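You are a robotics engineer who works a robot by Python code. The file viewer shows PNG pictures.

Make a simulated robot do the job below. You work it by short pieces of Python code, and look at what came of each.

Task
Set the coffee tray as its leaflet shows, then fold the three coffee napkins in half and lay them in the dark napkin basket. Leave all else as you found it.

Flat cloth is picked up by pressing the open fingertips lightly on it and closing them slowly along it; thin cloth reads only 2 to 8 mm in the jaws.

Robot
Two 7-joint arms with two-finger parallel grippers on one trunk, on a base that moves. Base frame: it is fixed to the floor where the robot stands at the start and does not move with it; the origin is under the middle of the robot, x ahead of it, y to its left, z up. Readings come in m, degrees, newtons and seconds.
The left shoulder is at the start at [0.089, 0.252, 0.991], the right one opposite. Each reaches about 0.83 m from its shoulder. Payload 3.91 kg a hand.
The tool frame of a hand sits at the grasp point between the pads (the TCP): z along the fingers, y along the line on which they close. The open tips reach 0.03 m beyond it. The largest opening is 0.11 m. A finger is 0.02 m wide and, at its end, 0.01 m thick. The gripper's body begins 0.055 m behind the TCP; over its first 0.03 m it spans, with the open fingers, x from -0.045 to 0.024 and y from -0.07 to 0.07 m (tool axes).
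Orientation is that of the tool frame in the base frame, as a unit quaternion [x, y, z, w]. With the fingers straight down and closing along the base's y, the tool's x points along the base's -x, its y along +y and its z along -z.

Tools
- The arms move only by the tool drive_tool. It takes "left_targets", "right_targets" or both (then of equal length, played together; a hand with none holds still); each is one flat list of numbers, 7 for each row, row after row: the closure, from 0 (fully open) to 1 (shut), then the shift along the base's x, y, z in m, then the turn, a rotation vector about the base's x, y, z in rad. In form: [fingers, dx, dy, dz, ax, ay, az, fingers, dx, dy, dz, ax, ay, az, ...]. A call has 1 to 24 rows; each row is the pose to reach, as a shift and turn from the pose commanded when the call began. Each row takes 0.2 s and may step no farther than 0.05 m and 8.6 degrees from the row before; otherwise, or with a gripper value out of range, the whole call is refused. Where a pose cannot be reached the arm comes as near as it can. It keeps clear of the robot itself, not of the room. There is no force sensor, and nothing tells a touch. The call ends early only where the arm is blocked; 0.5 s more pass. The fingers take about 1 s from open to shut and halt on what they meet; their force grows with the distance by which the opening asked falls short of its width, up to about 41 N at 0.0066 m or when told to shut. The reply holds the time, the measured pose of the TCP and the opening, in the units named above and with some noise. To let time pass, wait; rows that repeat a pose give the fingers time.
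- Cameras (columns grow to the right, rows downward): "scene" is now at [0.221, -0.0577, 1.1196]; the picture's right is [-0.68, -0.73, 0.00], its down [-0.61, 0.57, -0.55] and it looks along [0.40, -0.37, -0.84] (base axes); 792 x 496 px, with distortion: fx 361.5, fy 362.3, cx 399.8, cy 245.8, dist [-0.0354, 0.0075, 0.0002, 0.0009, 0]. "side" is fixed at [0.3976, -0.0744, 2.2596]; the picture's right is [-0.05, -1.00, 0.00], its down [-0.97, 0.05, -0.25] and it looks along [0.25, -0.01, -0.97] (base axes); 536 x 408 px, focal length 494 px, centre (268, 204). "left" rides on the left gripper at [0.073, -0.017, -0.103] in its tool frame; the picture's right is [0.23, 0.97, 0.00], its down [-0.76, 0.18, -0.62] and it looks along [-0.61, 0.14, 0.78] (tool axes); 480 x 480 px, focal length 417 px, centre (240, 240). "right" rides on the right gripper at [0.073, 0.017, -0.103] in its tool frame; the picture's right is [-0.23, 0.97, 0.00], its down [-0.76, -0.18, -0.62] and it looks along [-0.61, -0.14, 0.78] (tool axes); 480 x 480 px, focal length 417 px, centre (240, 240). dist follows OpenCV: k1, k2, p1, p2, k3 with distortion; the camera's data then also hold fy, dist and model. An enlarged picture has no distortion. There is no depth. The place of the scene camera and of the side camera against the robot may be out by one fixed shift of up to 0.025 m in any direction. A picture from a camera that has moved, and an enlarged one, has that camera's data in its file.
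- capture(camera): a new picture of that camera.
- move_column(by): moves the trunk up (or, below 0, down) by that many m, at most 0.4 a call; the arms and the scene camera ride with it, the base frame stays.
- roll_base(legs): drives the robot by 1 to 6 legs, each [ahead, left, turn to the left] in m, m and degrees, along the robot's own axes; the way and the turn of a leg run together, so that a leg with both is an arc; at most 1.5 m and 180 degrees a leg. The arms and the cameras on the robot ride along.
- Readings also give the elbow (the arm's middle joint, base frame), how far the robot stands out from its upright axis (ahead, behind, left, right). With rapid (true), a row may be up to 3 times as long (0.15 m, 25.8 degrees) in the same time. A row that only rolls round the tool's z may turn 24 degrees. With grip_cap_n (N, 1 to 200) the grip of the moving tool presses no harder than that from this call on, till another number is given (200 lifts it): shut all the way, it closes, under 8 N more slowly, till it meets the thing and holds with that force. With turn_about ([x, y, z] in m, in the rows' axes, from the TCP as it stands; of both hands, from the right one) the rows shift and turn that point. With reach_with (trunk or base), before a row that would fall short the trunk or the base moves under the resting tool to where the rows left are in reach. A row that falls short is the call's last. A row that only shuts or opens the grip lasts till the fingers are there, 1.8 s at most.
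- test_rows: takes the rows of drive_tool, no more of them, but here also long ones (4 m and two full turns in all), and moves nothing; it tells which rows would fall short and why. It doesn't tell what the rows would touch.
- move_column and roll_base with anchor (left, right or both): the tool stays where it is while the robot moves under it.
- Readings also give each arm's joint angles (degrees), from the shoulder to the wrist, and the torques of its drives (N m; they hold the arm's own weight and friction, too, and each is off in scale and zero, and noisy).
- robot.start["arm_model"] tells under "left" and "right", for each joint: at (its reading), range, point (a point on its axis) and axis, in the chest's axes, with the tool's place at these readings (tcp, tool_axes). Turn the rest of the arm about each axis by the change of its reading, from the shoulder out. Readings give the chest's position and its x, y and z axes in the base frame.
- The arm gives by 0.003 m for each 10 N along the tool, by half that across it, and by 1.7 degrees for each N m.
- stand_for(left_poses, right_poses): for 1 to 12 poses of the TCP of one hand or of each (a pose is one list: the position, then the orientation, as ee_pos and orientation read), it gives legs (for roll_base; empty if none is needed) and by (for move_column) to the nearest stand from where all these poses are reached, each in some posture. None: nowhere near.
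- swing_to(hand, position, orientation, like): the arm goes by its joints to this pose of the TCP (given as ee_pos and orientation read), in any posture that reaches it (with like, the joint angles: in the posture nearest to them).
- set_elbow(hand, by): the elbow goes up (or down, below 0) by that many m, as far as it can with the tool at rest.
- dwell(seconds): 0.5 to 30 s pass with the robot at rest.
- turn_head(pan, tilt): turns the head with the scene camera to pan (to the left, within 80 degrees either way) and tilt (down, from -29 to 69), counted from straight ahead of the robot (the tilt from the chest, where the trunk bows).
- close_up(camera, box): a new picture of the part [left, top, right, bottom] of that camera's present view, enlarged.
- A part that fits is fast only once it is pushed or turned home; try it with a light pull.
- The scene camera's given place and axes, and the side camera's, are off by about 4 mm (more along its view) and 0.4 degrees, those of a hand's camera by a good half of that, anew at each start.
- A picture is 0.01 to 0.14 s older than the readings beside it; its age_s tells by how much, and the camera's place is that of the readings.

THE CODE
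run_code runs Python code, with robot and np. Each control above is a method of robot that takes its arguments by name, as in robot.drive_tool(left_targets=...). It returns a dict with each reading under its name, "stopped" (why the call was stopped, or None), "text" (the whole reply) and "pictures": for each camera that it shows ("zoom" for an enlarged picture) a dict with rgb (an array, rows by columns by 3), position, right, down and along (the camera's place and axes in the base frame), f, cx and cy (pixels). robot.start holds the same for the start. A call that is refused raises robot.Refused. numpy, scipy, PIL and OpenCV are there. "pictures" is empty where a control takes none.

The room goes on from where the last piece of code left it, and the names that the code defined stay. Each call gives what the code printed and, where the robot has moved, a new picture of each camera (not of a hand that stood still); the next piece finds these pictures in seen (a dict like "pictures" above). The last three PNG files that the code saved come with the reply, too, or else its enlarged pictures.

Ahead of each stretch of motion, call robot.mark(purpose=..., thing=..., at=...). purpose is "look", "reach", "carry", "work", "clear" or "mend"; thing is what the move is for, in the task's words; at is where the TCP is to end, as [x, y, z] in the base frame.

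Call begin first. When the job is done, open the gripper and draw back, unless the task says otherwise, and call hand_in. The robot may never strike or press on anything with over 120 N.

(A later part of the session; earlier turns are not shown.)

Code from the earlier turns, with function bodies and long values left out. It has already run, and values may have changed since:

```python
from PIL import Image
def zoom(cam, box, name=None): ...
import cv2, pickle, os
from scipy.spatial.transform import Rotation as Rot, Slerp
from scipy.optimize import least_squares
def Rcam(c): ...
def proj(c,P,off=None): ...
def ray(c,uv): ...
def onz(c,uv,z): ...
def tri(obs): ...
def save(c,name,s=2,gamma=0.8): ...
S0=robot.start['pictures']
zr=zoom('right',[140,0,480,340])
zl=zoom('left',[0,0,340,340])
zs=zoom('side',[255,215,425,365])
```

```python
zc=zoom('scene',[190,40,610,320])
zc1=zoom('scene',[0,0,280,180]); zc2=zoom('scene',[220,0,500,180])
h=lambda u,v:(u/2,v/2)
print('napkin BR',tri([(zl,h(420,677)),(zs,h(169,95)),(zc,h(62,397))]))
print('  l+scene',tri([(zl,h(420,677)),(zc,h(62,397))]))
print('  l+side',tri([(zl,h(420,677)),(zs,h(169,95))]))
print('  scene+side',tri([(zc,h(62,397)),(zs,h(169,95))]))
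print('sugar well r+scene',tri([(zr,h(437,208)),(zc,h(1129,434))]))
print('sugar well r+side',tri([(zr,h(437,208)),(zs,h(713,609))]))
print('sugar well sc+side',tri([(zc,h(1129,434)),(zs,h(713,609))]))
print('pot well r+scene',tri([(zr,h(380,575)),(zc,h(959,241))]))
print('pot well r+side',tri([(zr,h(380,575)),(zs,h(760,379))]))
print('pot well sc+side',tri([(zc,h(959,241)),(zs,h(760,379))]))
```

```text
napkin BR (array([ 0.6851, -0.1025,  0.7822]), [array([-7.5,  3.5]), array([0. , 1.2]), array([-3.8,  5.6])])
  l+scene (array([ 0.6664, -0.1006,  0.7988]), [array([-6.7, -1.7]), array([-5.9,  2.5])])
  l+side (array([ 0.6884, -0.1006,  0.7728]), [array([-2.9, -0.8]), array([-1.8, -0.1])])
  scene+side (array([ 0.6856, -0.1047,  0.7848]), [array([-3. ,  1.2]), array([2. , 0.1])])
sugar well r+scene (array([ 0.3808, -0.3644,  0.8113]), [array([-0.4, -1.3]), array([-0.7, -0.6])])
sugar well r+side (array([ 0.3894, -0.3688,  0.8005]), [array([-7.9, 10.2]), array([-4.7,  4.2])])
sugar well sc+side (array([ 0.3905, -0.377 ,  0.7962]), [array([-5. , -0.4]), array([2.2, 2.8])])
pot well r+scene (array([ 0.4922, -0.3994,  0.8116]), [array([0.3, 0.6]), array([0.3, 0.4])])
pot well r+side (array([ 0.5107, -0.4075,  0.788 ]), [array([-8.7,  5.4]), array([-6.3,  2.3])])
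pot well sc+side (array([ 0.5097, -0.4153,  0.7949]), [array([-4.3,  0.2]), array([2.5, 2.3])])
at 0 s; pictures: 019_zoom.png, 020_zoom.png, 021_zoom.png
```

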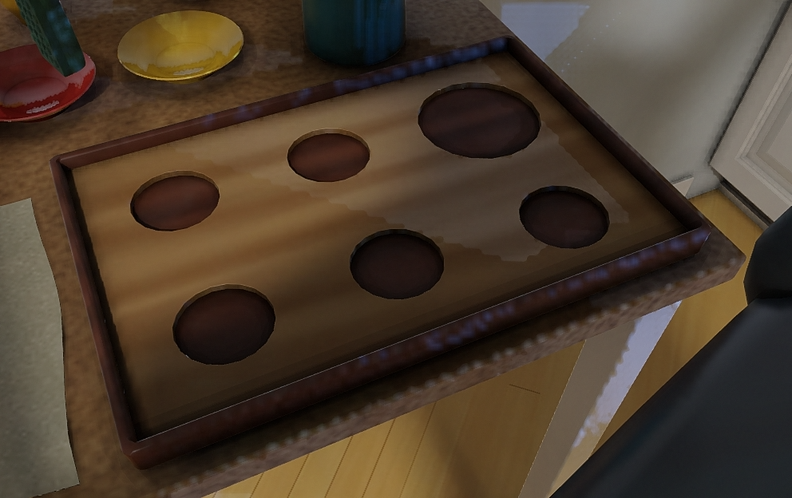

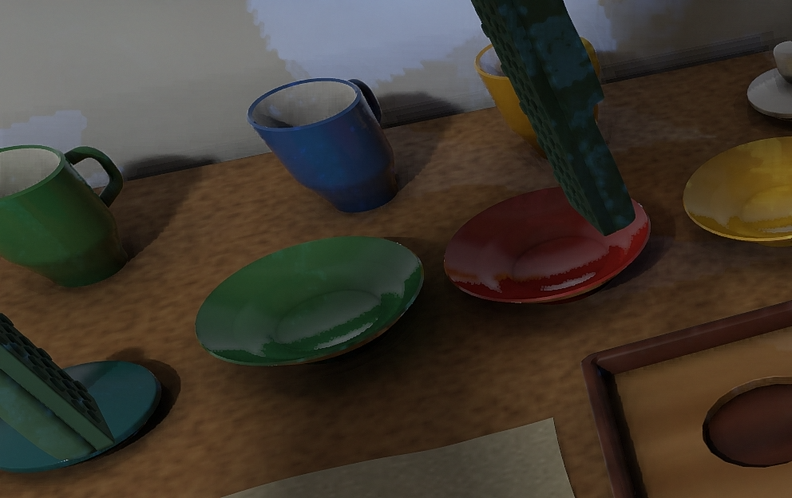

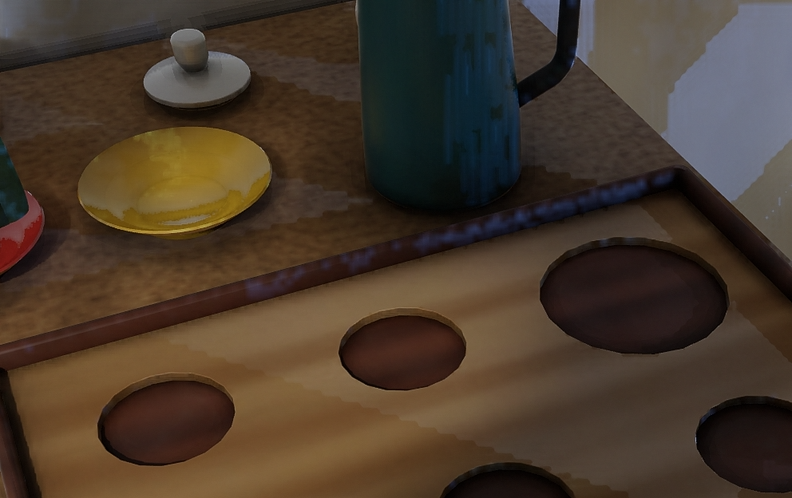

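```python
from scipy.ndimage import map_coordinates, gaussian_filter
def circ(cx,cy,z,r,n=72,a0=0,a1=360):
    a=np.radians(np.linspace(a0,a1,n,endpoint=(a1-a0)<360))
    return np.c_[cx+r*np.cos(a),cy+r*np.sin(a),np.full(n,z)]
def fitc(P):
    P=P[:,:2]; A=np.c_[2*P,np.ones(len(P))]; s=np.linalg.lstsq(A,(P**2).sum(1),rcond=None)[0]
    x0=[s[0],s[1],np.sqrt(s[2]+s[0]**2+s[1]**2)]
    f=lambda x:np.hypot(P[:,0]-x[0],P[:,1]-x[1])-x[2]
    r=least_squares(f,x0,loss='soft_l1',f_scale=0.0004)
    return r.x,f(r.x)
def edges(c,cx,cy,z,r,win=4,n=72,a0=0,a1=360,outer=False,minc=2.0):
    im=gaussian_filter(c['rgb'].astype(float),(0.7,0.7,0))
    p=proj(c,circ(cx,cy,z,r,n,a0,a1)); q=proj(c,circ(cx,cy,z,r*1.01,n,a0,a1))
    t=proj(c,circ(cx,cy,z,r,n,a0+0.5,a1+0.5))-p; t/=np.linalg.norm(t,axis=1,keepdims=True)
    nn=np.c_[t[:,1],-t[:,0]]; nn*=np.sign((nn*(q-p)).sum(1))[:,None]
    s=np.arange(-win,win+.01,0.25); out=[]
    H,W=im.shape[:2]
    for pi,ni,ti in zip(p,nn,t):
        pts=pi+s[:,None]*ni
        if pts.min()<2 or pts[:,0].max()>W-2 or pts[:,1].max()>H-2: continue
        v=np.mean([np.stack([map_coordinates(im[:,:,k],[(pts+ti*e)[:,1]-.5,(pts+ti*e)[:,0]-.5],order=1) for k in range(3)],1) for e in (-1,0,1)],0)
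        g=np.linalg.norm(np.gradient(v,0.25,axis=0),axis=1)
        i=np.argmax(g)
        if outer:
            pk=[j for j in range(1,len(g)-1) if g[j]>=g[j-1] and g[j]>g[j+1] and g[j]>0.35*g.max()]
            if pk: i=pk[-1]
        if g[i]<minc or i in (0,len(g)-1): continue
        out.append(pts[i])
    return np.array(out)
def refine(c,uvs,z,win=3,it=2,**k):
    x,_=fitc(onz(c,uvs,z))
    for i in range(it):
        e=edges(c,x[0],x[1],z,x[2],win=win,**k)
        x,res=fitc(onz(c,e,z))
    keep=np.abs(res)<max(0.0006,2*np.median(np.abs(res)))
    return x,e[keep]
def draw(c,curves=(),pts=(),name='a.png',s=2,gamma=0.75):
    im=(255*(c['rgb']/255.)**gamma).astype(np.uint8)
    im=np.array(Image.fromarray(im).resize((int(im.shape[1]*s),int(im.shape[0]*s)),Image.LANCZOS))
    for P in curves:
        for u in proj(c,P):
            if np.all(np.abs(u)<5000): cv2.circle(im,(int(u[0]*s*16-8),int(u[1]*s*16-8)),16,(0,255,255),-1,cv2.LINE_AA,4)
    for e in pts:
        for u in e: cv2.circle(im,(int(u[0]*s*16-8),int(u[1]*s*16-8)),20,(255,0,255),-1,cv2.LINE_AA,4)
    Image.fromarray(im).save(name)
H2=lambda *a:np.array(a,float).reshape(-1,2)/2
man={
 ('zr','S'):H2(323,220,440,91,551,190,430,326,345,130,520,283),
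 ('zr','P'):H2(236,580,385,455,524,570,375,695,280,665,490,490),
 ('zr','B'):H2(641,640,750,555,720,698,822,628,680,575),
 ('zr','Y'):H2(757,290,900,169,958,185,900,370,958,325,800,210),
 ('zl','R'):H2(203,5,270,100,360,128,440,95,475,10),
 ('zl','G'):H2(205,315,270,365,293,435,265,490,210,509,170,502),
 ('zs','G'):H2(261,245,318,189,375,245,318,303),
 ('zs','B'):H2(476,302,533,244,591,302,533,360),
 ('zs','P'):H2(669,378,760,287,851,378,760,471),
 ('zs','R'):H2(205,475,262,530,321,470,280,413),
 ('zs','Y'):H2(423,528,482,468,541,528,482,588),
 ('zs','S'):H2(654,609,713,548,773,609,713,670),
 ('zc','G'):H2(261,412,360,341,439,390,335,462,300,357),
 ('zc','B'):H2(575,315,660,257,740,308,650,364),
 ('zc','P'):H2(837,235,945,165,1082,245,970,316),
 ('zc','R'):H2(346,655,460,568,551,635,435,729),
 ('zc','Y'):H2(700,527,795,458,888,525,792,598),
 ('zc','S'):H2(1039,425,1115,372,1219,440,1140,496)}
V={'zr':zr,'zl':zl,'zs':zs,'zc':zc}
E={}
for (v,w),u in man.items():
    x,e=refine(V[v],u,0.80,win=1.75,it=1,outer=True)
    E[v,w]=e; print(v,w,x,len(e))
draw(zc,pts=[E[k] for k in E if k[0]=='zc'],name='a.png')
draw(zr,pts=[E[k] for k in E if k[0]=='zr'],name='b.png')
draw(zl,pts=[E[k] for k in E if k[0]=='zl'],name='c.png')
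```

```text
zr S [ 0.3871 -0.3642  0.0313] 71
zr P [ 0.5034 -0.401   0.0488] 72
zr B [ 0.5501 -0.2847  0.0312] 65
zr Y [ 0.434  -0.248   0.0313] 39
zl R [ 0.4715 -0.1334  0.0309] 31
zl G [ 0.587  -0.17    0.0309] 40
zs G [ 0.5951 -0.1786  0.0316] 71
zs B [ 0.5591 -0.2932  0.0315] 70
zs P [ 0.5117 -0.4117  0.0495] 68
zs R [ 0.4764 -0.1415  0.0314] 54
zs Y [ 0.4407 -0.2562  0.0316] 69
zs S [ 0.3931 -0.3746  0.0316] 71
zc G [ 0.591  -0.1812  0.0319] 69
zc B [ 0.5538 -0.2958  0.0319] 70
zc P [ 0.5049 -0.4141  0.0497] 67
zc R [ 0.4727 -0.1431  0.0319] 72
zc Y [ 0.4356 -0.258   0.032 ] 72
zc S [ 0.3867 -0.3762  0.0319] 71
at 0 s; pictures: a.png, b.png, c.png
```

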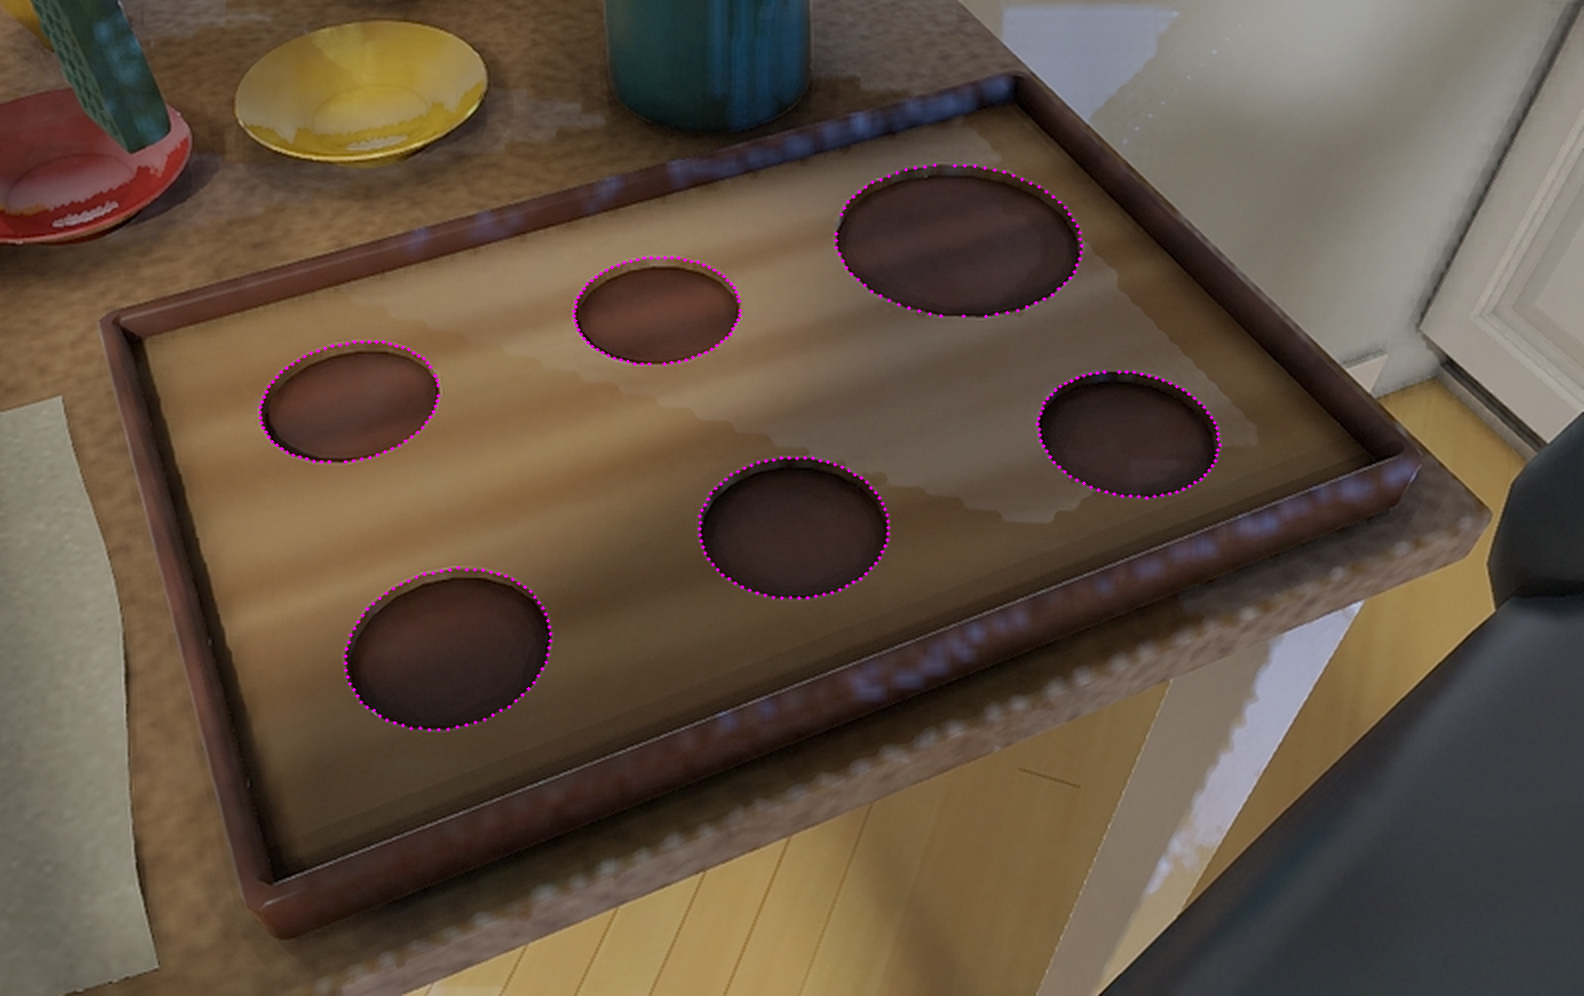

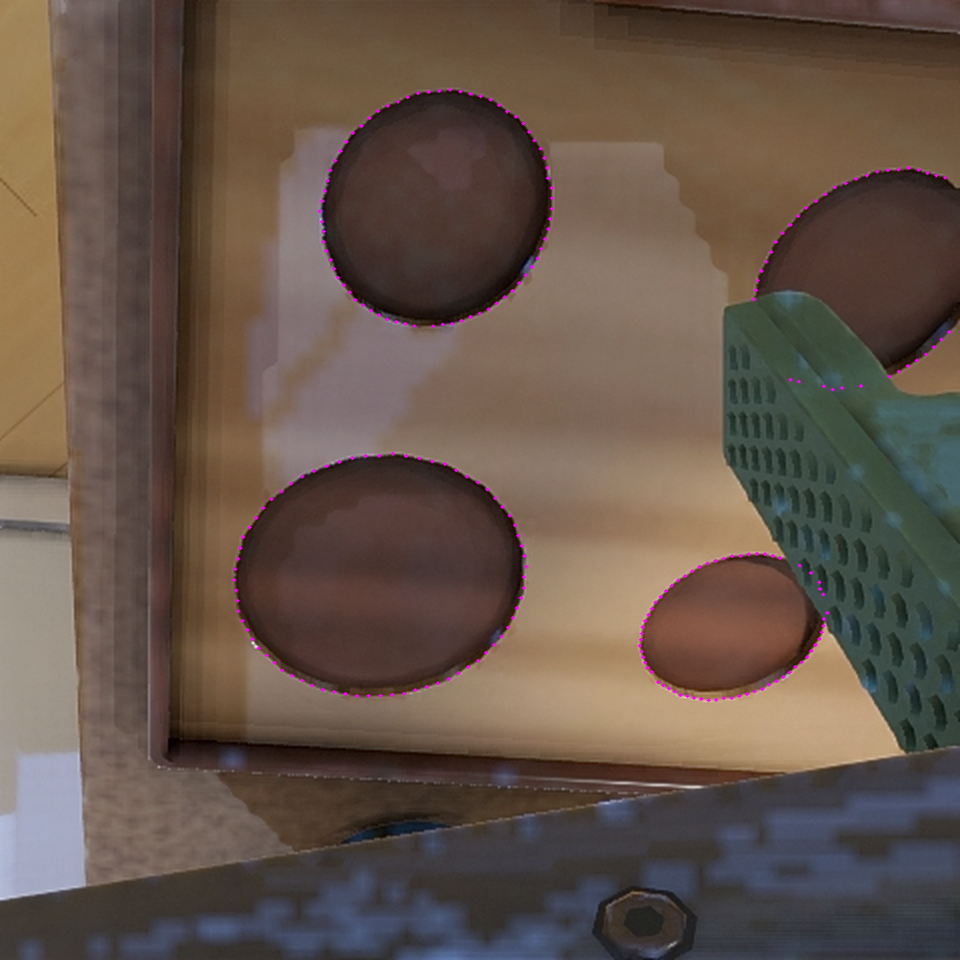

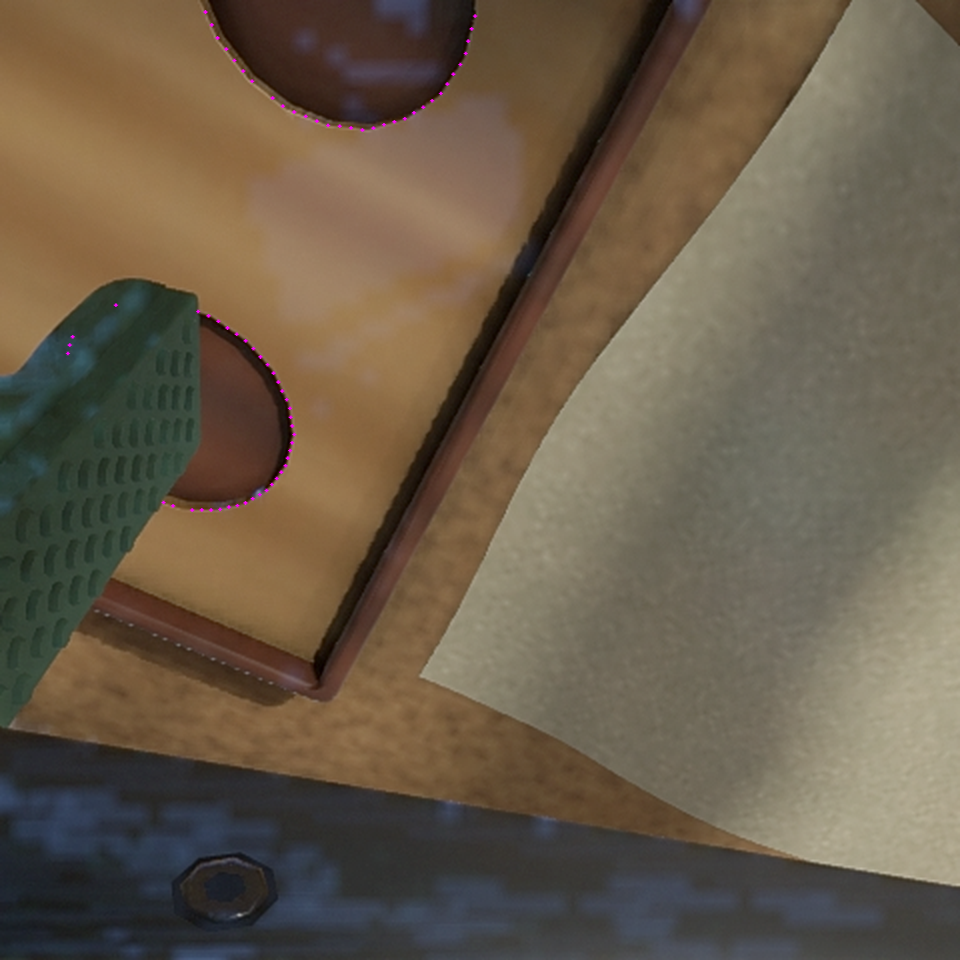

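```python
def adj(c,dp,dr):
    c=dict(c); R=Rot.from_rotvec(dr).as_matrix()
    c['position']=np.array(c['position'],float)+dp
    for k in ('right','down','along'): c[k]=R@np.array(c[k],float)
    return c
WN=list('GBPRYS'); CN=['zr','zl','zs','zc']
x0=np.r_[[0.587,-0.17,0.55,-0.285,0.503,-0.401,0.4715,-0.133,0.434,-0.248,0.387,-0.364],0.8,0.031,0.049,np.zeros(24),np.zeros(3)]
def cams(x):
    o={}
    for i,n in enumerate(CN):
        dp=x[15+6*i:18+6*i]+(x[39:42] if n in('zs','zc') else 0)
        o[n]=adj(V[n],dp,x[18+6*i:21+6*i])
    return o
def res(x):
    C=cams(x); out=[]
    for (v,w),e in E.items():
        i=WN.index(w); P=onz(C[v],e,x[12]); r=x[14] if w=='P' else x[13]
        out.append((np.hypot(P[:,0]-x[2*i],P[:,1]-x[2*i+1])-r)/0.0012)
    for i,n in enumerate(CN):
        s=(0.004,0.007) if n in('zs','zc') else (0.002,0.004)
        out+= [x[15+6*i:18+6*i]/s[0], x[18+6*i:21+6*i]/s[1]]
    out.append(x[39:42]/0.012)
    return np.concatenate(out)
r=least_squares(res,x0); x=r.x
cov=np.linalg.inv(r.jac.T@r.jac); sd=np.sqrt(np.diag(cov))
print(x[:12].reshape(-1,2),x[12:15],sd[[0,1,12]]); print(x[15:39].reshape(-1,6)); print(x[39:42])
C=cams(x); XB=x.copy()
def toolpts(st,hand,pts):
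    return np.array(st[hand+'_ee_pos'])+Rot.from_quat(st[hand+'_orientation']).apply(pts)
tips=np.array([[sx*0.01,sy*yy,0.03] for sy in(-1,1) for yy in (0.055,0.065) for sx in (-1,1)])
print(proj(zl,toolpts(robot.start,'left',tips))*2)
print(proj(zr,toolpts(robot.start,'right',tips))*2)
zc1a=adj(zc1,x[33:36]+x[39:42],x[36:39])
print(proj(zc1a,toolpts(robot.start,'left',tips))*2)
print('napkin BR',tri([(C['zl'],h(420,677)),(C['zs'],h(169,95)),(C['zc'],h(62,397))]))
draw(zc1a,[toolpts(robot.start,'left',tips)],name='a.png')
```

```text
[[ 0.5902 -0.1708]
 [ 0.554  -0.2848]
 [ 0.5064 -0.4026]
 [ 0.4725 -0.1335]
 [ 0.4364 -0.2476]
 [ 0.3886 -0.3652]] [0.7956 0.0316 0.0494] [0.002  0.0017 0.0023]
[[ 0.     -0.0011 -0.0005  0.0001 -0.0008 -0.0012]
 [-0.      0.0008  0.0007  0.0005 -0.0005  0.0005]
 [-0.0012 -0.0003 -0.0015  0.0007  0.0017 -0.0035]
 [ 0.0012  0.0011  0.0006 -0.0027 -0.0017  0.0046]]
[ 0.0001  0.0073 -0.0088]
[[ 241.4922  469.7754]
 [ 242.4878  320.186 ]
 [ 159.4786  453.3217]
 [ 153.1267  300.6761]
 [1049.6368  631.9064]
 [1114.8778  510.6528]
 [1115.515   645.123 ]
 [1185.3468  526.0381]]
[[ -86.5395  635.4701]
 [-150.9226  515.0547]
 [-152.2169  648.4059]
 [-221.1724  530.1181]
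 [ 718.4754  476.9147]
 [ 717.9472  328.7462]
 [ 800.1026  460.8375]
 [ 806.8636  309.6802]]
[[1117.7063  429.1856]
 [1186.8341  494.4683]
 [1188.0553  400.6444]
 [1258.4406  464.0128]
 [ 179.9186  809.6549]
 [ 225.6334  903.2841]
 [  76.2783  851.7027]
 [ 118.6405  948.79  ]]
napkin BR (array([ 0.6805, -0.0961,  0.7829]), [array([ 0.7, -0.4]), array([ 0.8, -0.1]), array([-0.9, -0.1])])
at 0 s; pictures: a.png
```

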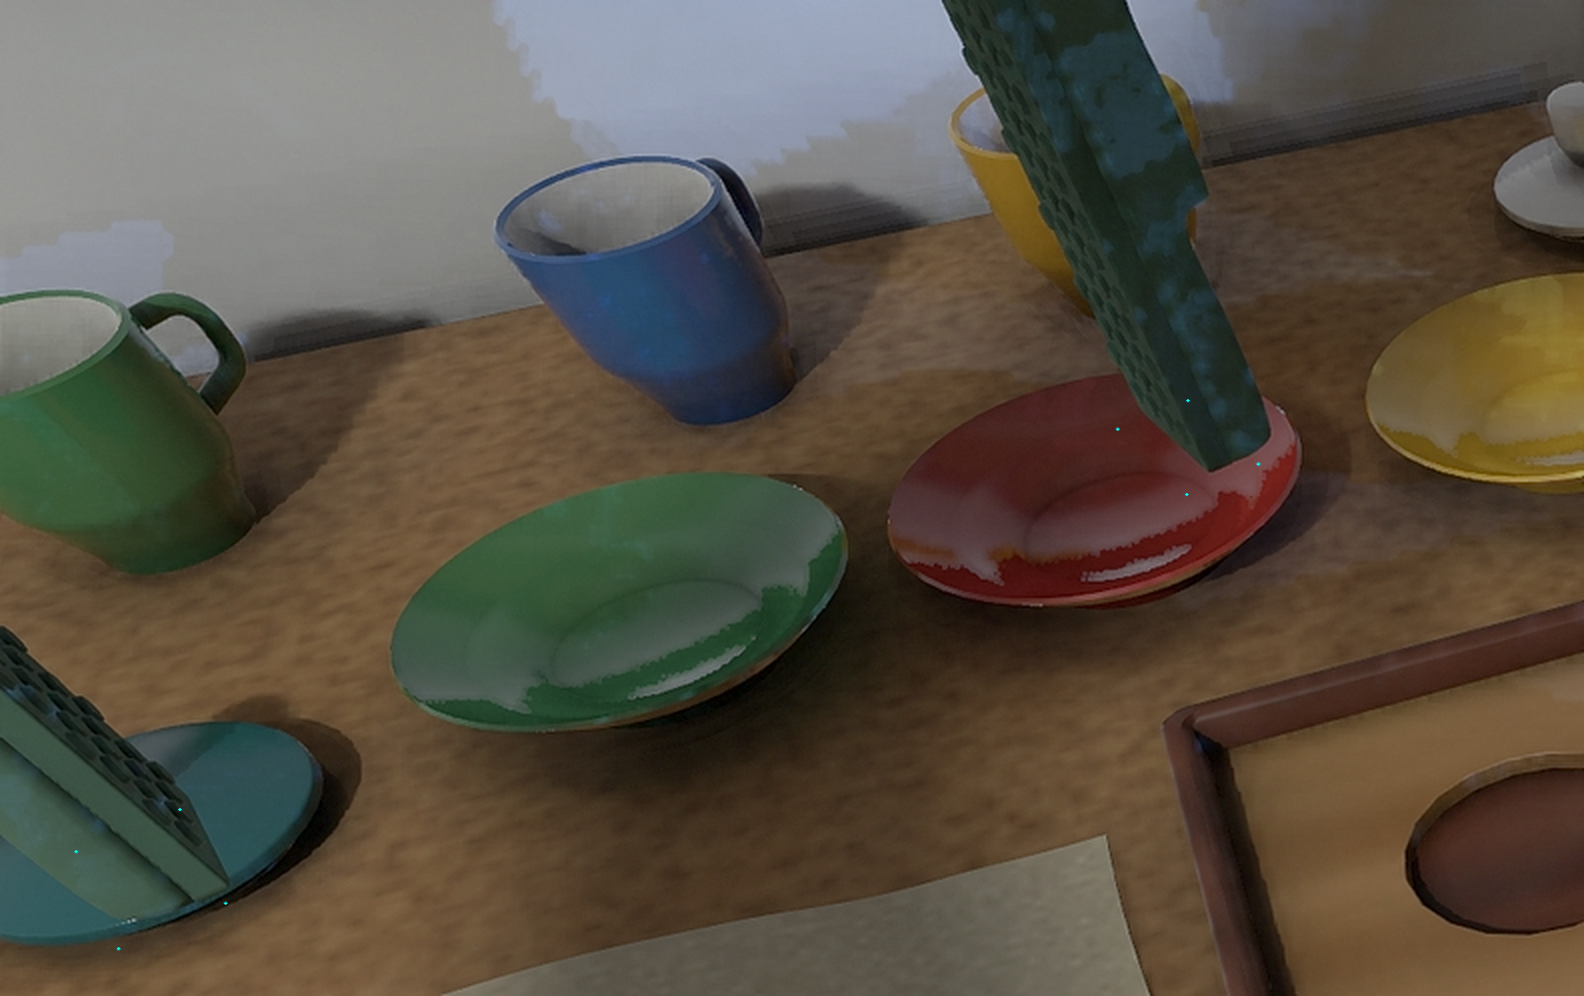

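```python
fl1=zoom('left',[0,70,120,190]); fl2=zoom('left',[330,140,450,260]); fr1=zoom('right',[20,140,140,260]); fr2=zoom('right',[360,70,480,190])
im=np.vstack([np.hstack([fl1['rgb'],fl2['rgb']]),np.hstack([fr1['rgb'],fr2['rgb']])])
save(im,'a.png',s=1,gamma=0.7)
f1=zoom('scene',[170,40,250,90]); f2=zoom('scene',[0,125,80,175])
save(np.vstack([f1['rgb'],f2['rgb']]),'b.png',s=1,gamma=0.6)
```

```text
at 0 s; pictures: a.png, b.png
```

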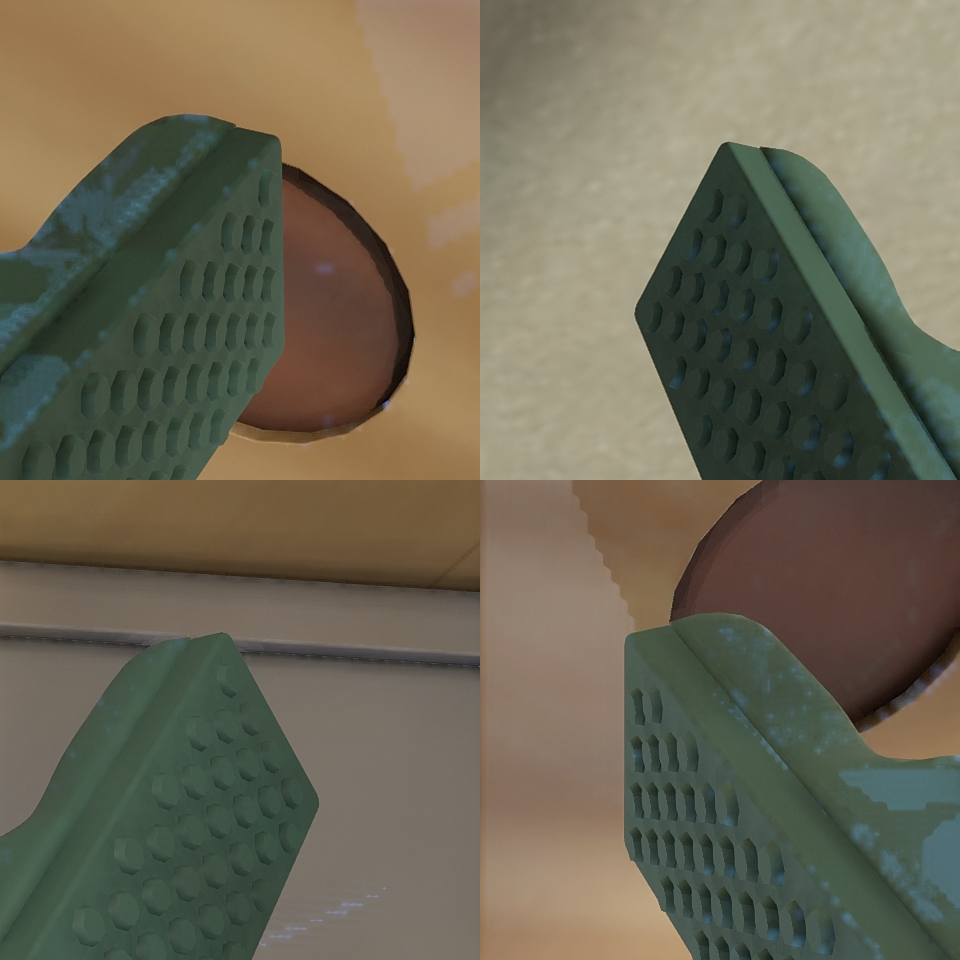

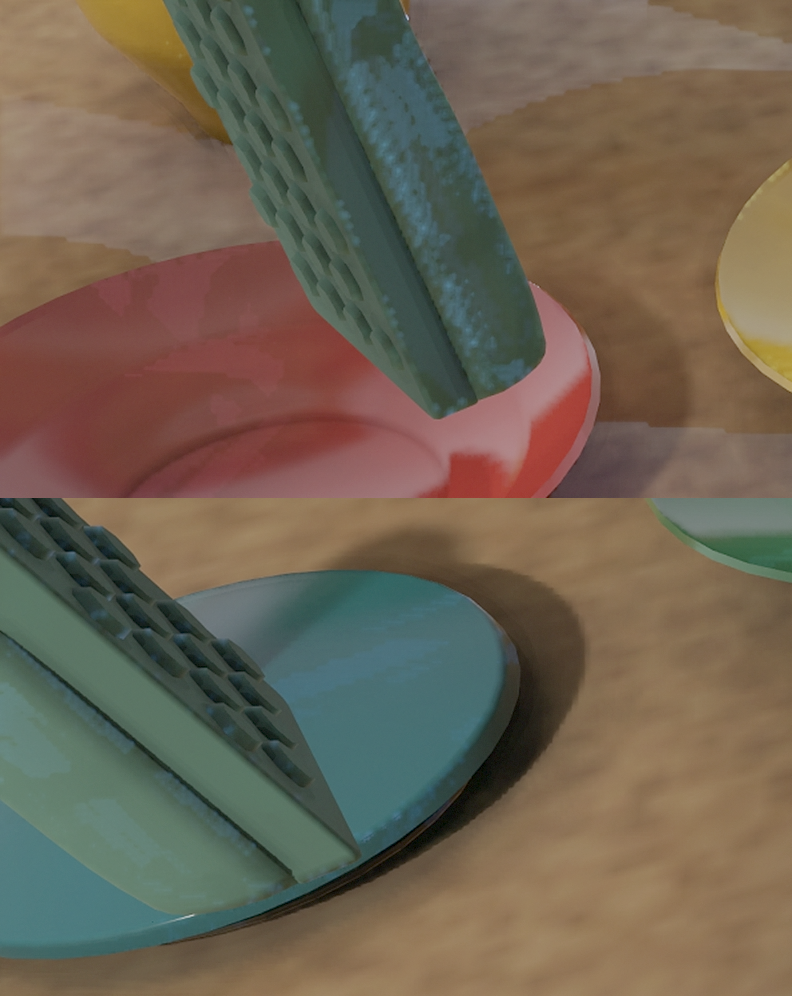

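```python
TIP=[('zl',fl1,'left',1,-1,(280,134)),('zl',fl1,'left',-1,-1,(284,357)),('zl',fl2,'left',1,1,(244,140)),('zl',fl2,'left',-1,1,(154,315)),
     ('zr',fr1,'right',1,-1,(225,151)),('zr',fr1,'right',-1,-1,(320,323)),('zr',fr2,'right',1,1,(144,154)),('zr',fr2,'right',-1,1,(144,366)),
     ('zc',f1,'left',1,-1,(436,421)),('zc',f1,'left',-1,-1,(309,303)),('zc',f2,'left',1,1,(361,362)),('zc',f2,'left',-1,1,(284,199))]
def camx(x,n,c):
    i=CN.index(n); return adj(c,x[15+6*i:18+6*i]+(x[39:42] if n in('zs','zc') else 0),x[18+6*i:21+6*i])
def res2(x):
    out=[res(x[:42])]
    for n,c,hand,sx,sy,uv in TIP:
        P=toolpts(robot.start,hand,[[sx*x[42],sy*x[43],x[44]]])
        ca=camx(x,n,c); d=np.linalg.norm(P[0]-ca['position'])
        out.append((proj(ca,P)[0]-uv)*d/c['f']/0.0004)
    out.append((x[42:45]-[0.01,0.055,0.03])/[0.002,0.0015,0.002])
    C=cams(x); P=x[45:48]
    for n,uv in (('zl',h(420,677)),('zs',h(169,95)),('zc',h(62,397))):
        out.append((proj(C[n],P)[0]-uv)/0.7)
    return np.concatenate(out)
r=least_squares(res2,np.r_[XB[:42],0.01,0.055,0.03,0.68,-0.096,0.783]); x=r.x
cov=np.linalg.inv(r.jac.T@r.jac); sd=np.sqrt(np.diag(cov))
print(x[:12].reshape(-1,2),x[12:15],sd[[0,1,12]]); print(x[15:39].reshape(-1,6)); print(x[39:48],sd[39:48]); print(r.fun[-33:].round(1))
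XB=x.copy()
```

```text
[[ 0.5938 -0.1681]
 [ 0.5577 -0.2824]
 [ 0.5102 -0.4004]
 [ 0.4757 -0.1309]
 [ 0.4399 -0.2453]
 [ 0.3922 -0.3632]] [0.7938 0.0316 0.0495] [0.0009 0.0003 0.0013]
[[ 0.0042  0.0006 -0.0008  0.0005  0.0019  0.0006]
 [ 0.0028  0.0036 -0.0003  0.0004 -0.0006  0.002 ]
 [-0.0012  0.0001 -0.0008  0.0006  0.0011 -0.0021]
 [ 0.0015  0.0009 -0.0002 -0.0021 -0.0023  0.0068]]
[ 0.0023  0.0095 -0.0093  0.0099  0.0556  0.0286  0.6843 -0.0934  0.781 ] [0.0036 0.0035 0.0032 0.0001 0.0002 0.0012 0.0014 0.0005 0.0016]
[ 0.3  0.4  0.2 -0.8  0.3  0.2 -0.3  0.2  0.1 -0.2  0.2  0.5 -0.  -0.2 -0.   0.9  0.1  0.2  0.7  0.7  0.  -0.4 -0.4 -0.1 -0.1  0.4 -0.7  0.5 -0.6  1.2 -0.3
 -0.6 -0.2]
at 0 s; pictures: none, as the robot has not moved
```

```python
CORR={}
for n,cam in (('zr','right'),('zl','left'),('zs','side'),('zc','scene')):
    i=CN.index(n); R=Rcam(V[n])
    CORR[cam]=(R@XB[15+6*i:18+6*i],R@XB[18+6*i:21+6*i],XB[39:42].copy() if n in('zs','zc') else np.zeros(3))
def fix(c,cam):
    R=Rcam(c); dp,dr,sh=CORR[cam]
    o=adj(c,R.T@dp+sh,R.T@dr); o['cam']=cam; return o
def Z(cam,box):
    r=robot.close_up(camera=cam, box=[int(b) for b in box]); return fix(r['pictures']['zoom'],cam)
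def cap(cam):
    r=robot.capture(camera=cam); return fix(r['pictures'][cam],cam)
WELL={w:XB[2*i:2*i+2].copy() for i,w in enumerate(WN)}
sA=Z('side',[150,105,290,215]); sB=Z('side',[280,125,450,255]); sC=Z('side',[225,125,365,235])
cA=fix(zc1,'scene'); cB=fix(zc2,'scene')
def fit3(obs,z0):
    x,_=fitc(onz(obs[0][0],obs[0][1],z0))
    def f(p): return np.concatenate([ (np.hypot(*(onz(c,e,p[2])[:,:2]-p[:2]).T)-p[3]) for c,e in obs])
    r=least_squares(f,[x[0],x[1],z0,x[2]],loss='soft_l1',f_scale=0.0005)
    return r.x,np.std(r.fun)
xg1,eg1=refine(sA,H2(643,600,775,467,908,595,775,722),0.80,win=2.5)
xg2,eg2=refine(cA,H2(391,655,700,472,848,550,540,731,500,530,750,675),0.80,win=2.5,outer=True)
print('green saucer',xg1,xg2,fit3([(sA,eg1),(cA,eg2)],0.8))
xy1,ey1=refine(sB,H2(216,500,330,391,443,505,330,614),0.80,win=2.5)
xy2,ey2=refine(cB,H2(156,380,380,253,545,345,320,471,230,288,480,427),0.80,win=2.5,outer=True)
print('yellow saucer',xy1,xy2,fit3([(sB,ey1),(cB,ey2)],0.8))
xb1,eb1=refine(sA,H2(829,275,973,275,902,342,860,221),0.84,win=2,it=1,a0=60,a1=300)
xb2,eb2=refine(cA,H2(496,230,640,155,724,188,560,262,650,245),0.84,win=2,it=1)
print('blue cup',xb1,xb2,fit3([(sA,eb1),(cA,eb2)],0.84))
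xl1,el1=refine(sB,H2(405,275,478,206,549,275,478,344),0.79,win=2.5)
xl2,el2=refine(cB,H2(286,168,502,150,380,216,320,120,450,105),0.79,win=2,it=1)
print('white lid',xl1,xl2,fit3([(sB,el1),(cB,el2)],0.79))
draw(cA,pts=[eg2,eb2],name='a.png'); draw(cB,pts=[ey2,el2],name='b.png'); draw(sA,pts=[eg1,eb1],name='c.png')
```

```text
green saucer [ 0.8308 -0.0378  0.0548] [ 0.8329 -0.038   0.0555] (array([ 0.8303, -0.0379,  0.8014,  0.055 ]), np.float64(0.00035460795762994995))
yellow saucer [ 0.7554 -0.2762  0.0549] [ 0.7573 -0.2771  0.0554] (array([ 0.7551, -0.2761,  0.8013,  0.055 ]), np.float64(0.0002887575762433676))
blue cup [ 0.9525 -0.0965  0.0299] [ 0.9419 -0.0959  0.0296] (array([ 0.9546, -0.0967,  0.8352,  0.0301]), np.float64(0.00032000058157219966))
white lid [ 0.8696 -0.3604  0.0351] [ 0.8669 -0.3578  0.0374] (array([ 0.8704, -0.3609,  0.7874,  0.0354]), np.float64(0.0012562156026473142))
at 0 s; pictures: a.png, b.png, c.png
```

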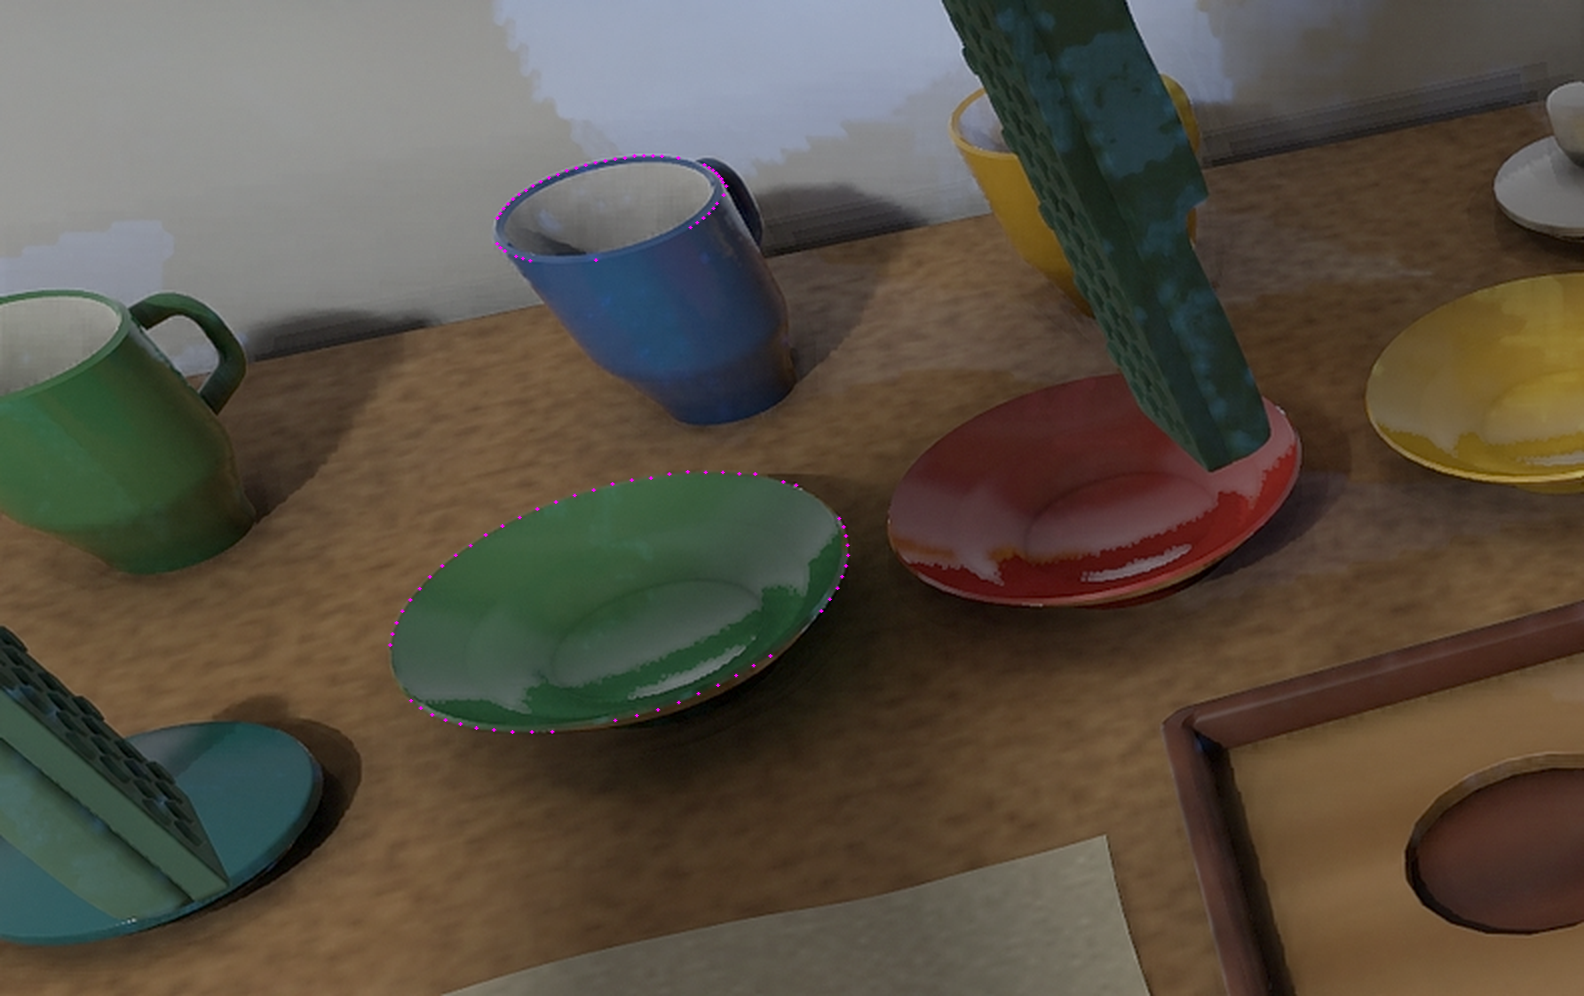

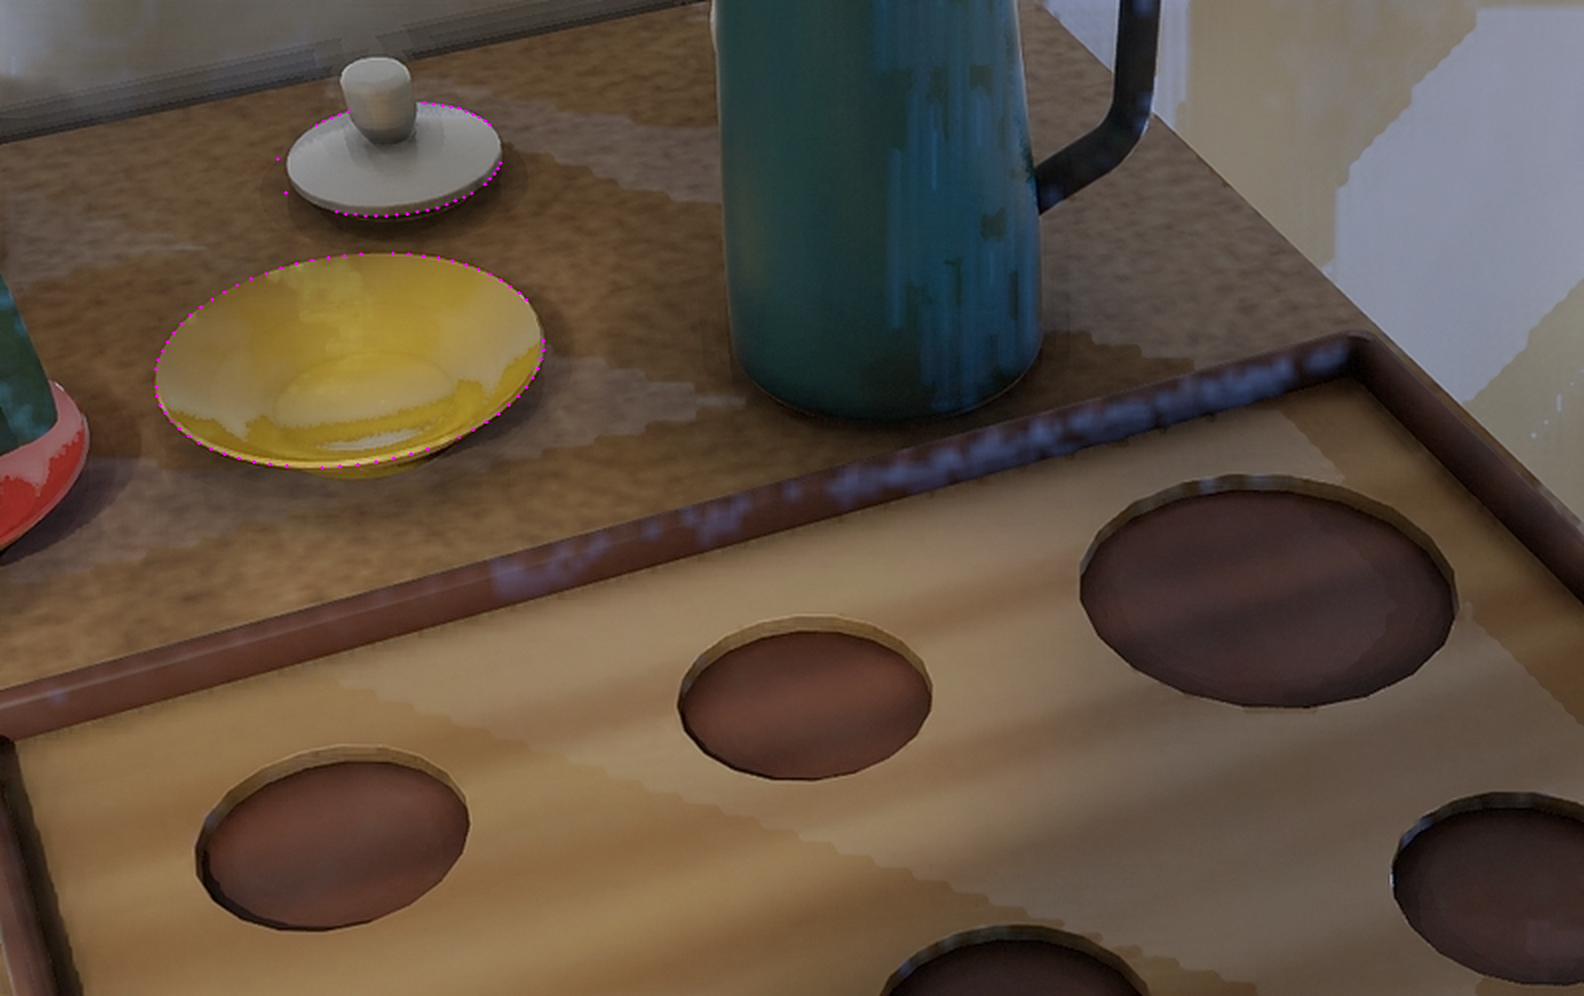

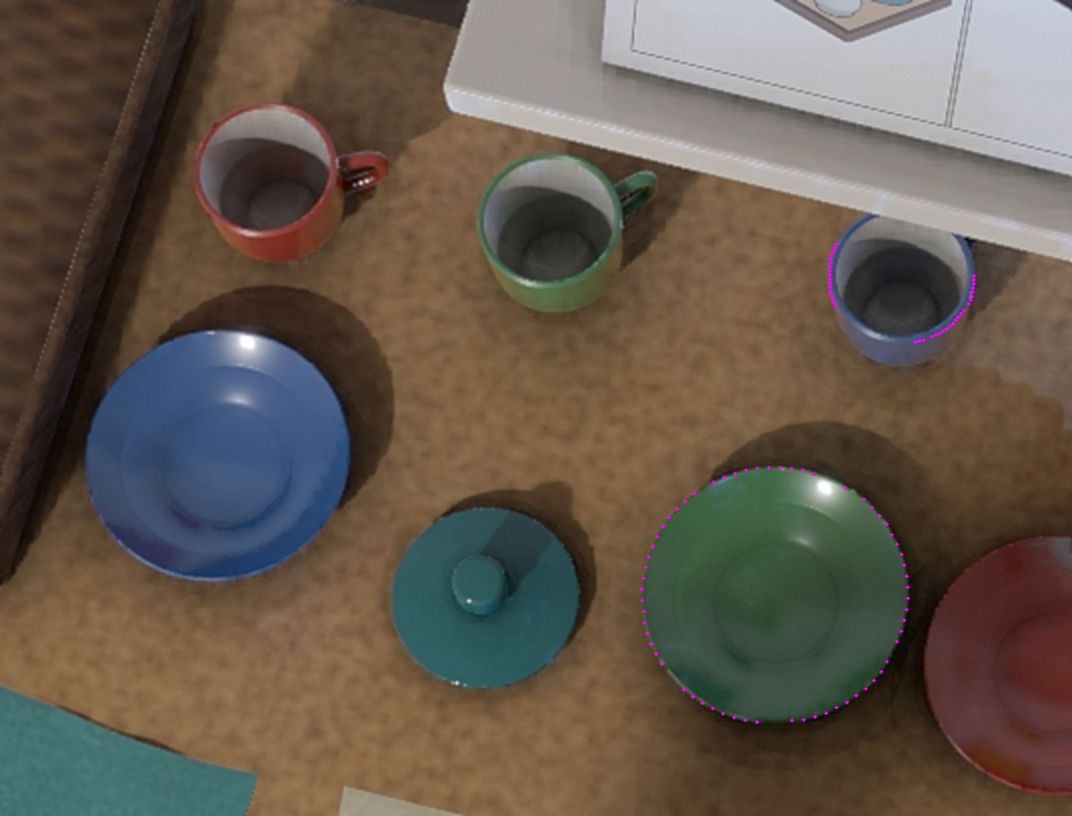

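```python
TZ=0.780
SAU={'green':np.array([0.8303,-0.0379]),'yellow':np.array([0.7551,-0.2761])}
x,e=refine(sA,H2(86,460,220,331,350,450,215,581),0.8014,win=2.5); SAU['blue']=x[:2]; print('blue saucer',x)
x,e=refine(sC,proj(sC,onz(fix(S0['side'],'side'),[(272.5,193),(290,176),(308,193),(290,211)],0.8014)),0.8014,win=4,it=3); SAU['red']=x[:2]; print('red saucer',x)
CUP={'blue':np.array([0.9546,-0.0967])}
x,_=fitc(onz(sA,H2(195,172,268,102,340,168,268,237),0.8352)); CUP['red']=x[:2]; print('red cup',x)
x,_=fitc(onz(sA,H2(477,222,550,152,623,220,550,289),0.8352)); CUP['green']=x[:2]; print('green cup',x)
x,_=fitc(onz(sB,H2(121,152,246,152,183,210,135,115),0.8352)); CUP['yellow']=x[:2]; print('yellow cup',x)
print('handles', onz(sA,H2(388,166,657,180),0.828))
x,e=refine(sA,H2(391,598,485,507,580,598,485,689),0.789,win=2.5); print('teal lid',x)
print('teal knob',fitc(onz(sA,H2(451,582,478,555,506,582,478,610),0.815))[0])
print('white knob',tri([(sB,h(484,261)),(cB,h(375,70))]))
print('bowl rim',fitc(onz(sB,H2(729,350,800,282,872,350,800,417),0.84))[0])
print('pot base',fitc(onz(cB,H2(735,365,800,412,890,425,980,405,1040,350),0.781))[0])
for z in (0.90,0.92,0.94): print('pot rim',z,fitc(onz(sB,H2(690,500,775,580,695,665,630,632,745,520),z))[0])
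sD=Z('side',[0,50,240,300])
for n,u in (('pink',H2(64,381,307,448,208,702,0,634)),('teal',H2(346,453,595,521,508,780,250,706)),('beige',H2(634,527,889,596,548,787))): print(n,onz(sD,u,0.781)[:,:2].tolist())
print('beige FR',onz(fix(zs,'side'),H2(42,541),0.781))
print('basket rim',onz(sD,H2(145,60,570,150,475,445,38,328),0.83))
print('table front',onz(sD,H2(0,675,500,806),0.78),onz(fix(zs,'side'),H2(0,580,880,811,1027,0),0.78))
print('table back',onz(sD,H2(575,167,685,191),0.78),onz(cA,H2(250,362,990,213),0.78))
print('tray corners',tri([(fix(zs,'side'),h(219,87)),(fix(zc,'scene'),h(103,318))]),tri([(fix(zs,'side'),h(932,262)),(fix(zc,'scene'),h(1018,73))]),tri([(fix(zs,'side'),h(97,568)),(fix(zc,'scene'),h(255,900))]))
for z in (1.0,1.1,1.2,1.3): print('shelf',z,onz(sA,H2(446,100),z),onz(sB,H2(1050,320),z))
```

```text
blue saucer [0.9026 0.1909 0.0547]
red saucer [ 0.7949 -0.1524  0.0544]
red cup [1.0147 0.1635 0.0301]
green cup [0.986  0.0472 0.0302]
yellow cup [ 0.9252 -0.2156  0.0301]
handles [[1.0166 0.1145 0.828 ]
 [1.0045 0.0027 0.828 ]]
teal lid [0.8388 0.0826 0.039 ]
teal knob [0.8375 0.0825 0.0115]
white knob (array([ 0.8683, -0.3599,  0.8153]), [array([0.3, 0.1]), array([-0.6,  0.1])])
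bowl rim [ 0.8087 -0.5003  0.0338]
pot base [ 0.6876 -0.4188  0.0482]
pot rim 0.9 [ 0.6861 -0.4206  0.0375]
pot rim 0.92 [ 0.6818 -0.4154  0.0369]
pot rim 0.94 [ 0.6776 -0.4101  0.0364]
pink [[0.9339499704616971, 0.6867969856562024], [0.8547770010311257, 0.4517245541391831], [0.6176846111188214, 0.5333153281217456], [0.6905181745985551, 0.727859387210966]]
teal [[0.8479113542770765, 0.41463565054058565], [0.7693085694781296, 0.17955788720354127], [0.5331425095372546, 0.25990612376227895], [0.612044030826972, 0.4949187410611652]]
beige [[0.7616279747880476, 0.14313315406032795], [0.6836366894619328, -0.091796908157971], [0.5250452712655588, 0.22393958136584957]]
beige FR [[ 0.4459 -0.0116  0.781 ]]
basket rim [[1.2438 0.6066 0.83  ]
 [1.126  0.1922 0.83  ]
 [0.8344 0.2807 0.83  ]
 [0.9698 0.6898 0.83  ]]
table front [[0.6525 0.7253 0.78  ]
 [0.5105 0.2672 0.78  ]] [[ 0.4269  0.0116  0.78  ]
 [ 0.2861 -0.4419  0.78  ]
 [ 0.7135 -0.576   0.78  ]]
table back [[1.1329 0.1964 0.78  ]
 [1.1013 0.0878 0.78  ]] [[ 1.0765  0.0096  0.78  ]
 [ 1.0087 -0.2017  0.78  ]]
tray corners (array([ 0.6827, -0.1199,  0.8036]), [array([0.3, 0. ]), array([-0.6,  0.2])]) (array([ 0.5672, -0.4984,  0.8009]), [array([0.1, 0.1]), array([-0.1,  0. ])]) (array([ 0.4299, -0.0413,  0.8062]), [array([ 0.6, -0. ]), array([-1.1,  0.7])])
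shelf 1.0 [[0.9669 0.071  1.    ]] [[ 0.7695 -0.5576  1.    ]]
shelf 1.1 [[0.9214 0.0602 1.1   ]] [[ 0.7398 -0.5181  1.1   ]]
shelf 1.2 [[0.8759 0.0493 1.2   ]] [[ 0.7101 -0.4787  1.2   ]]
shelf 1.3 [[0.8305 0.0384 1.3   ]] [[ 0.6805 -0.4393  1.3   ]]
at 0 s; pictures: 031_zoom.png
```

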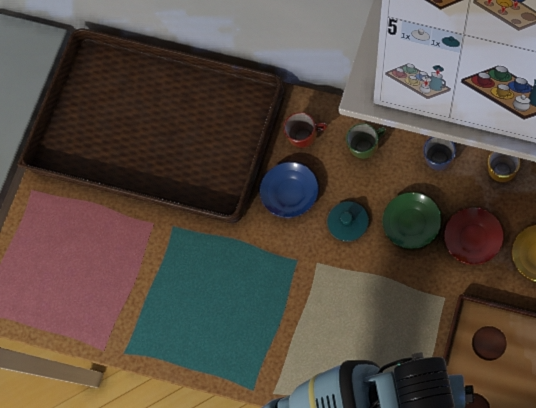

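```python
robot.mark(purpose='look',thing='shelf with the leaflet and the crockery under it',at=[0.487,-0.051,0.998])
st=robot.turn_head(pan=-17,tilt=20)
print(st['text'])
c1=cap('scene'); save(c1,'a.png')
```

```text
time_s: 1.4
left_ee_pos: [0.4867, -0.051, 0.9976]
left_orientation: [0.001, 1.0, 0.0, 0.0]
left_gripper_width: 0.1101
left_joint angles: [137.1, -0.2, -68.7, 77.5, 96.7, -112.9, 81.1]
left_joint torques: [19.25, 0.95, 8.59, -0.52, 0.3, -0.15, -0.21]
left_elbow: [0.4136, 0.2233, 1.0656]
right_ee_pos: [0.3519, -0.3996, 1.0278]
right_orientation: [0.0, 1.0, 0.0, 0.0]
right_gripper_width: 0.1099
right_joint angles: [33.7, 106.2, 36.5, 119.3, -57.6, 109.3, -139.3]
right_joint torques: [6.38, 11.34, 6.61, -2.73, 0.1, -0.11, -0.13]
right_elbow: [0.1158, -0.5685, 1.1007]
trunk travel left (down, up): [-0.25, 0.264]
robot x, y, heading: [-0.0005, 0.001, -0.2]
stands out: [0.534, 0.321, 0.315, 0.642]
chest position: [0.0738, 0.0008, 1.0038]
chest axes: [[0.8068, 0.0, -0.5908], [0.0, 1.0, 0.0], [0.5908, 0.0, 0.8068]]
head pan, tilt: [-17.0, 20.1]
at 1 s; pictures: scene, side, a.png
```

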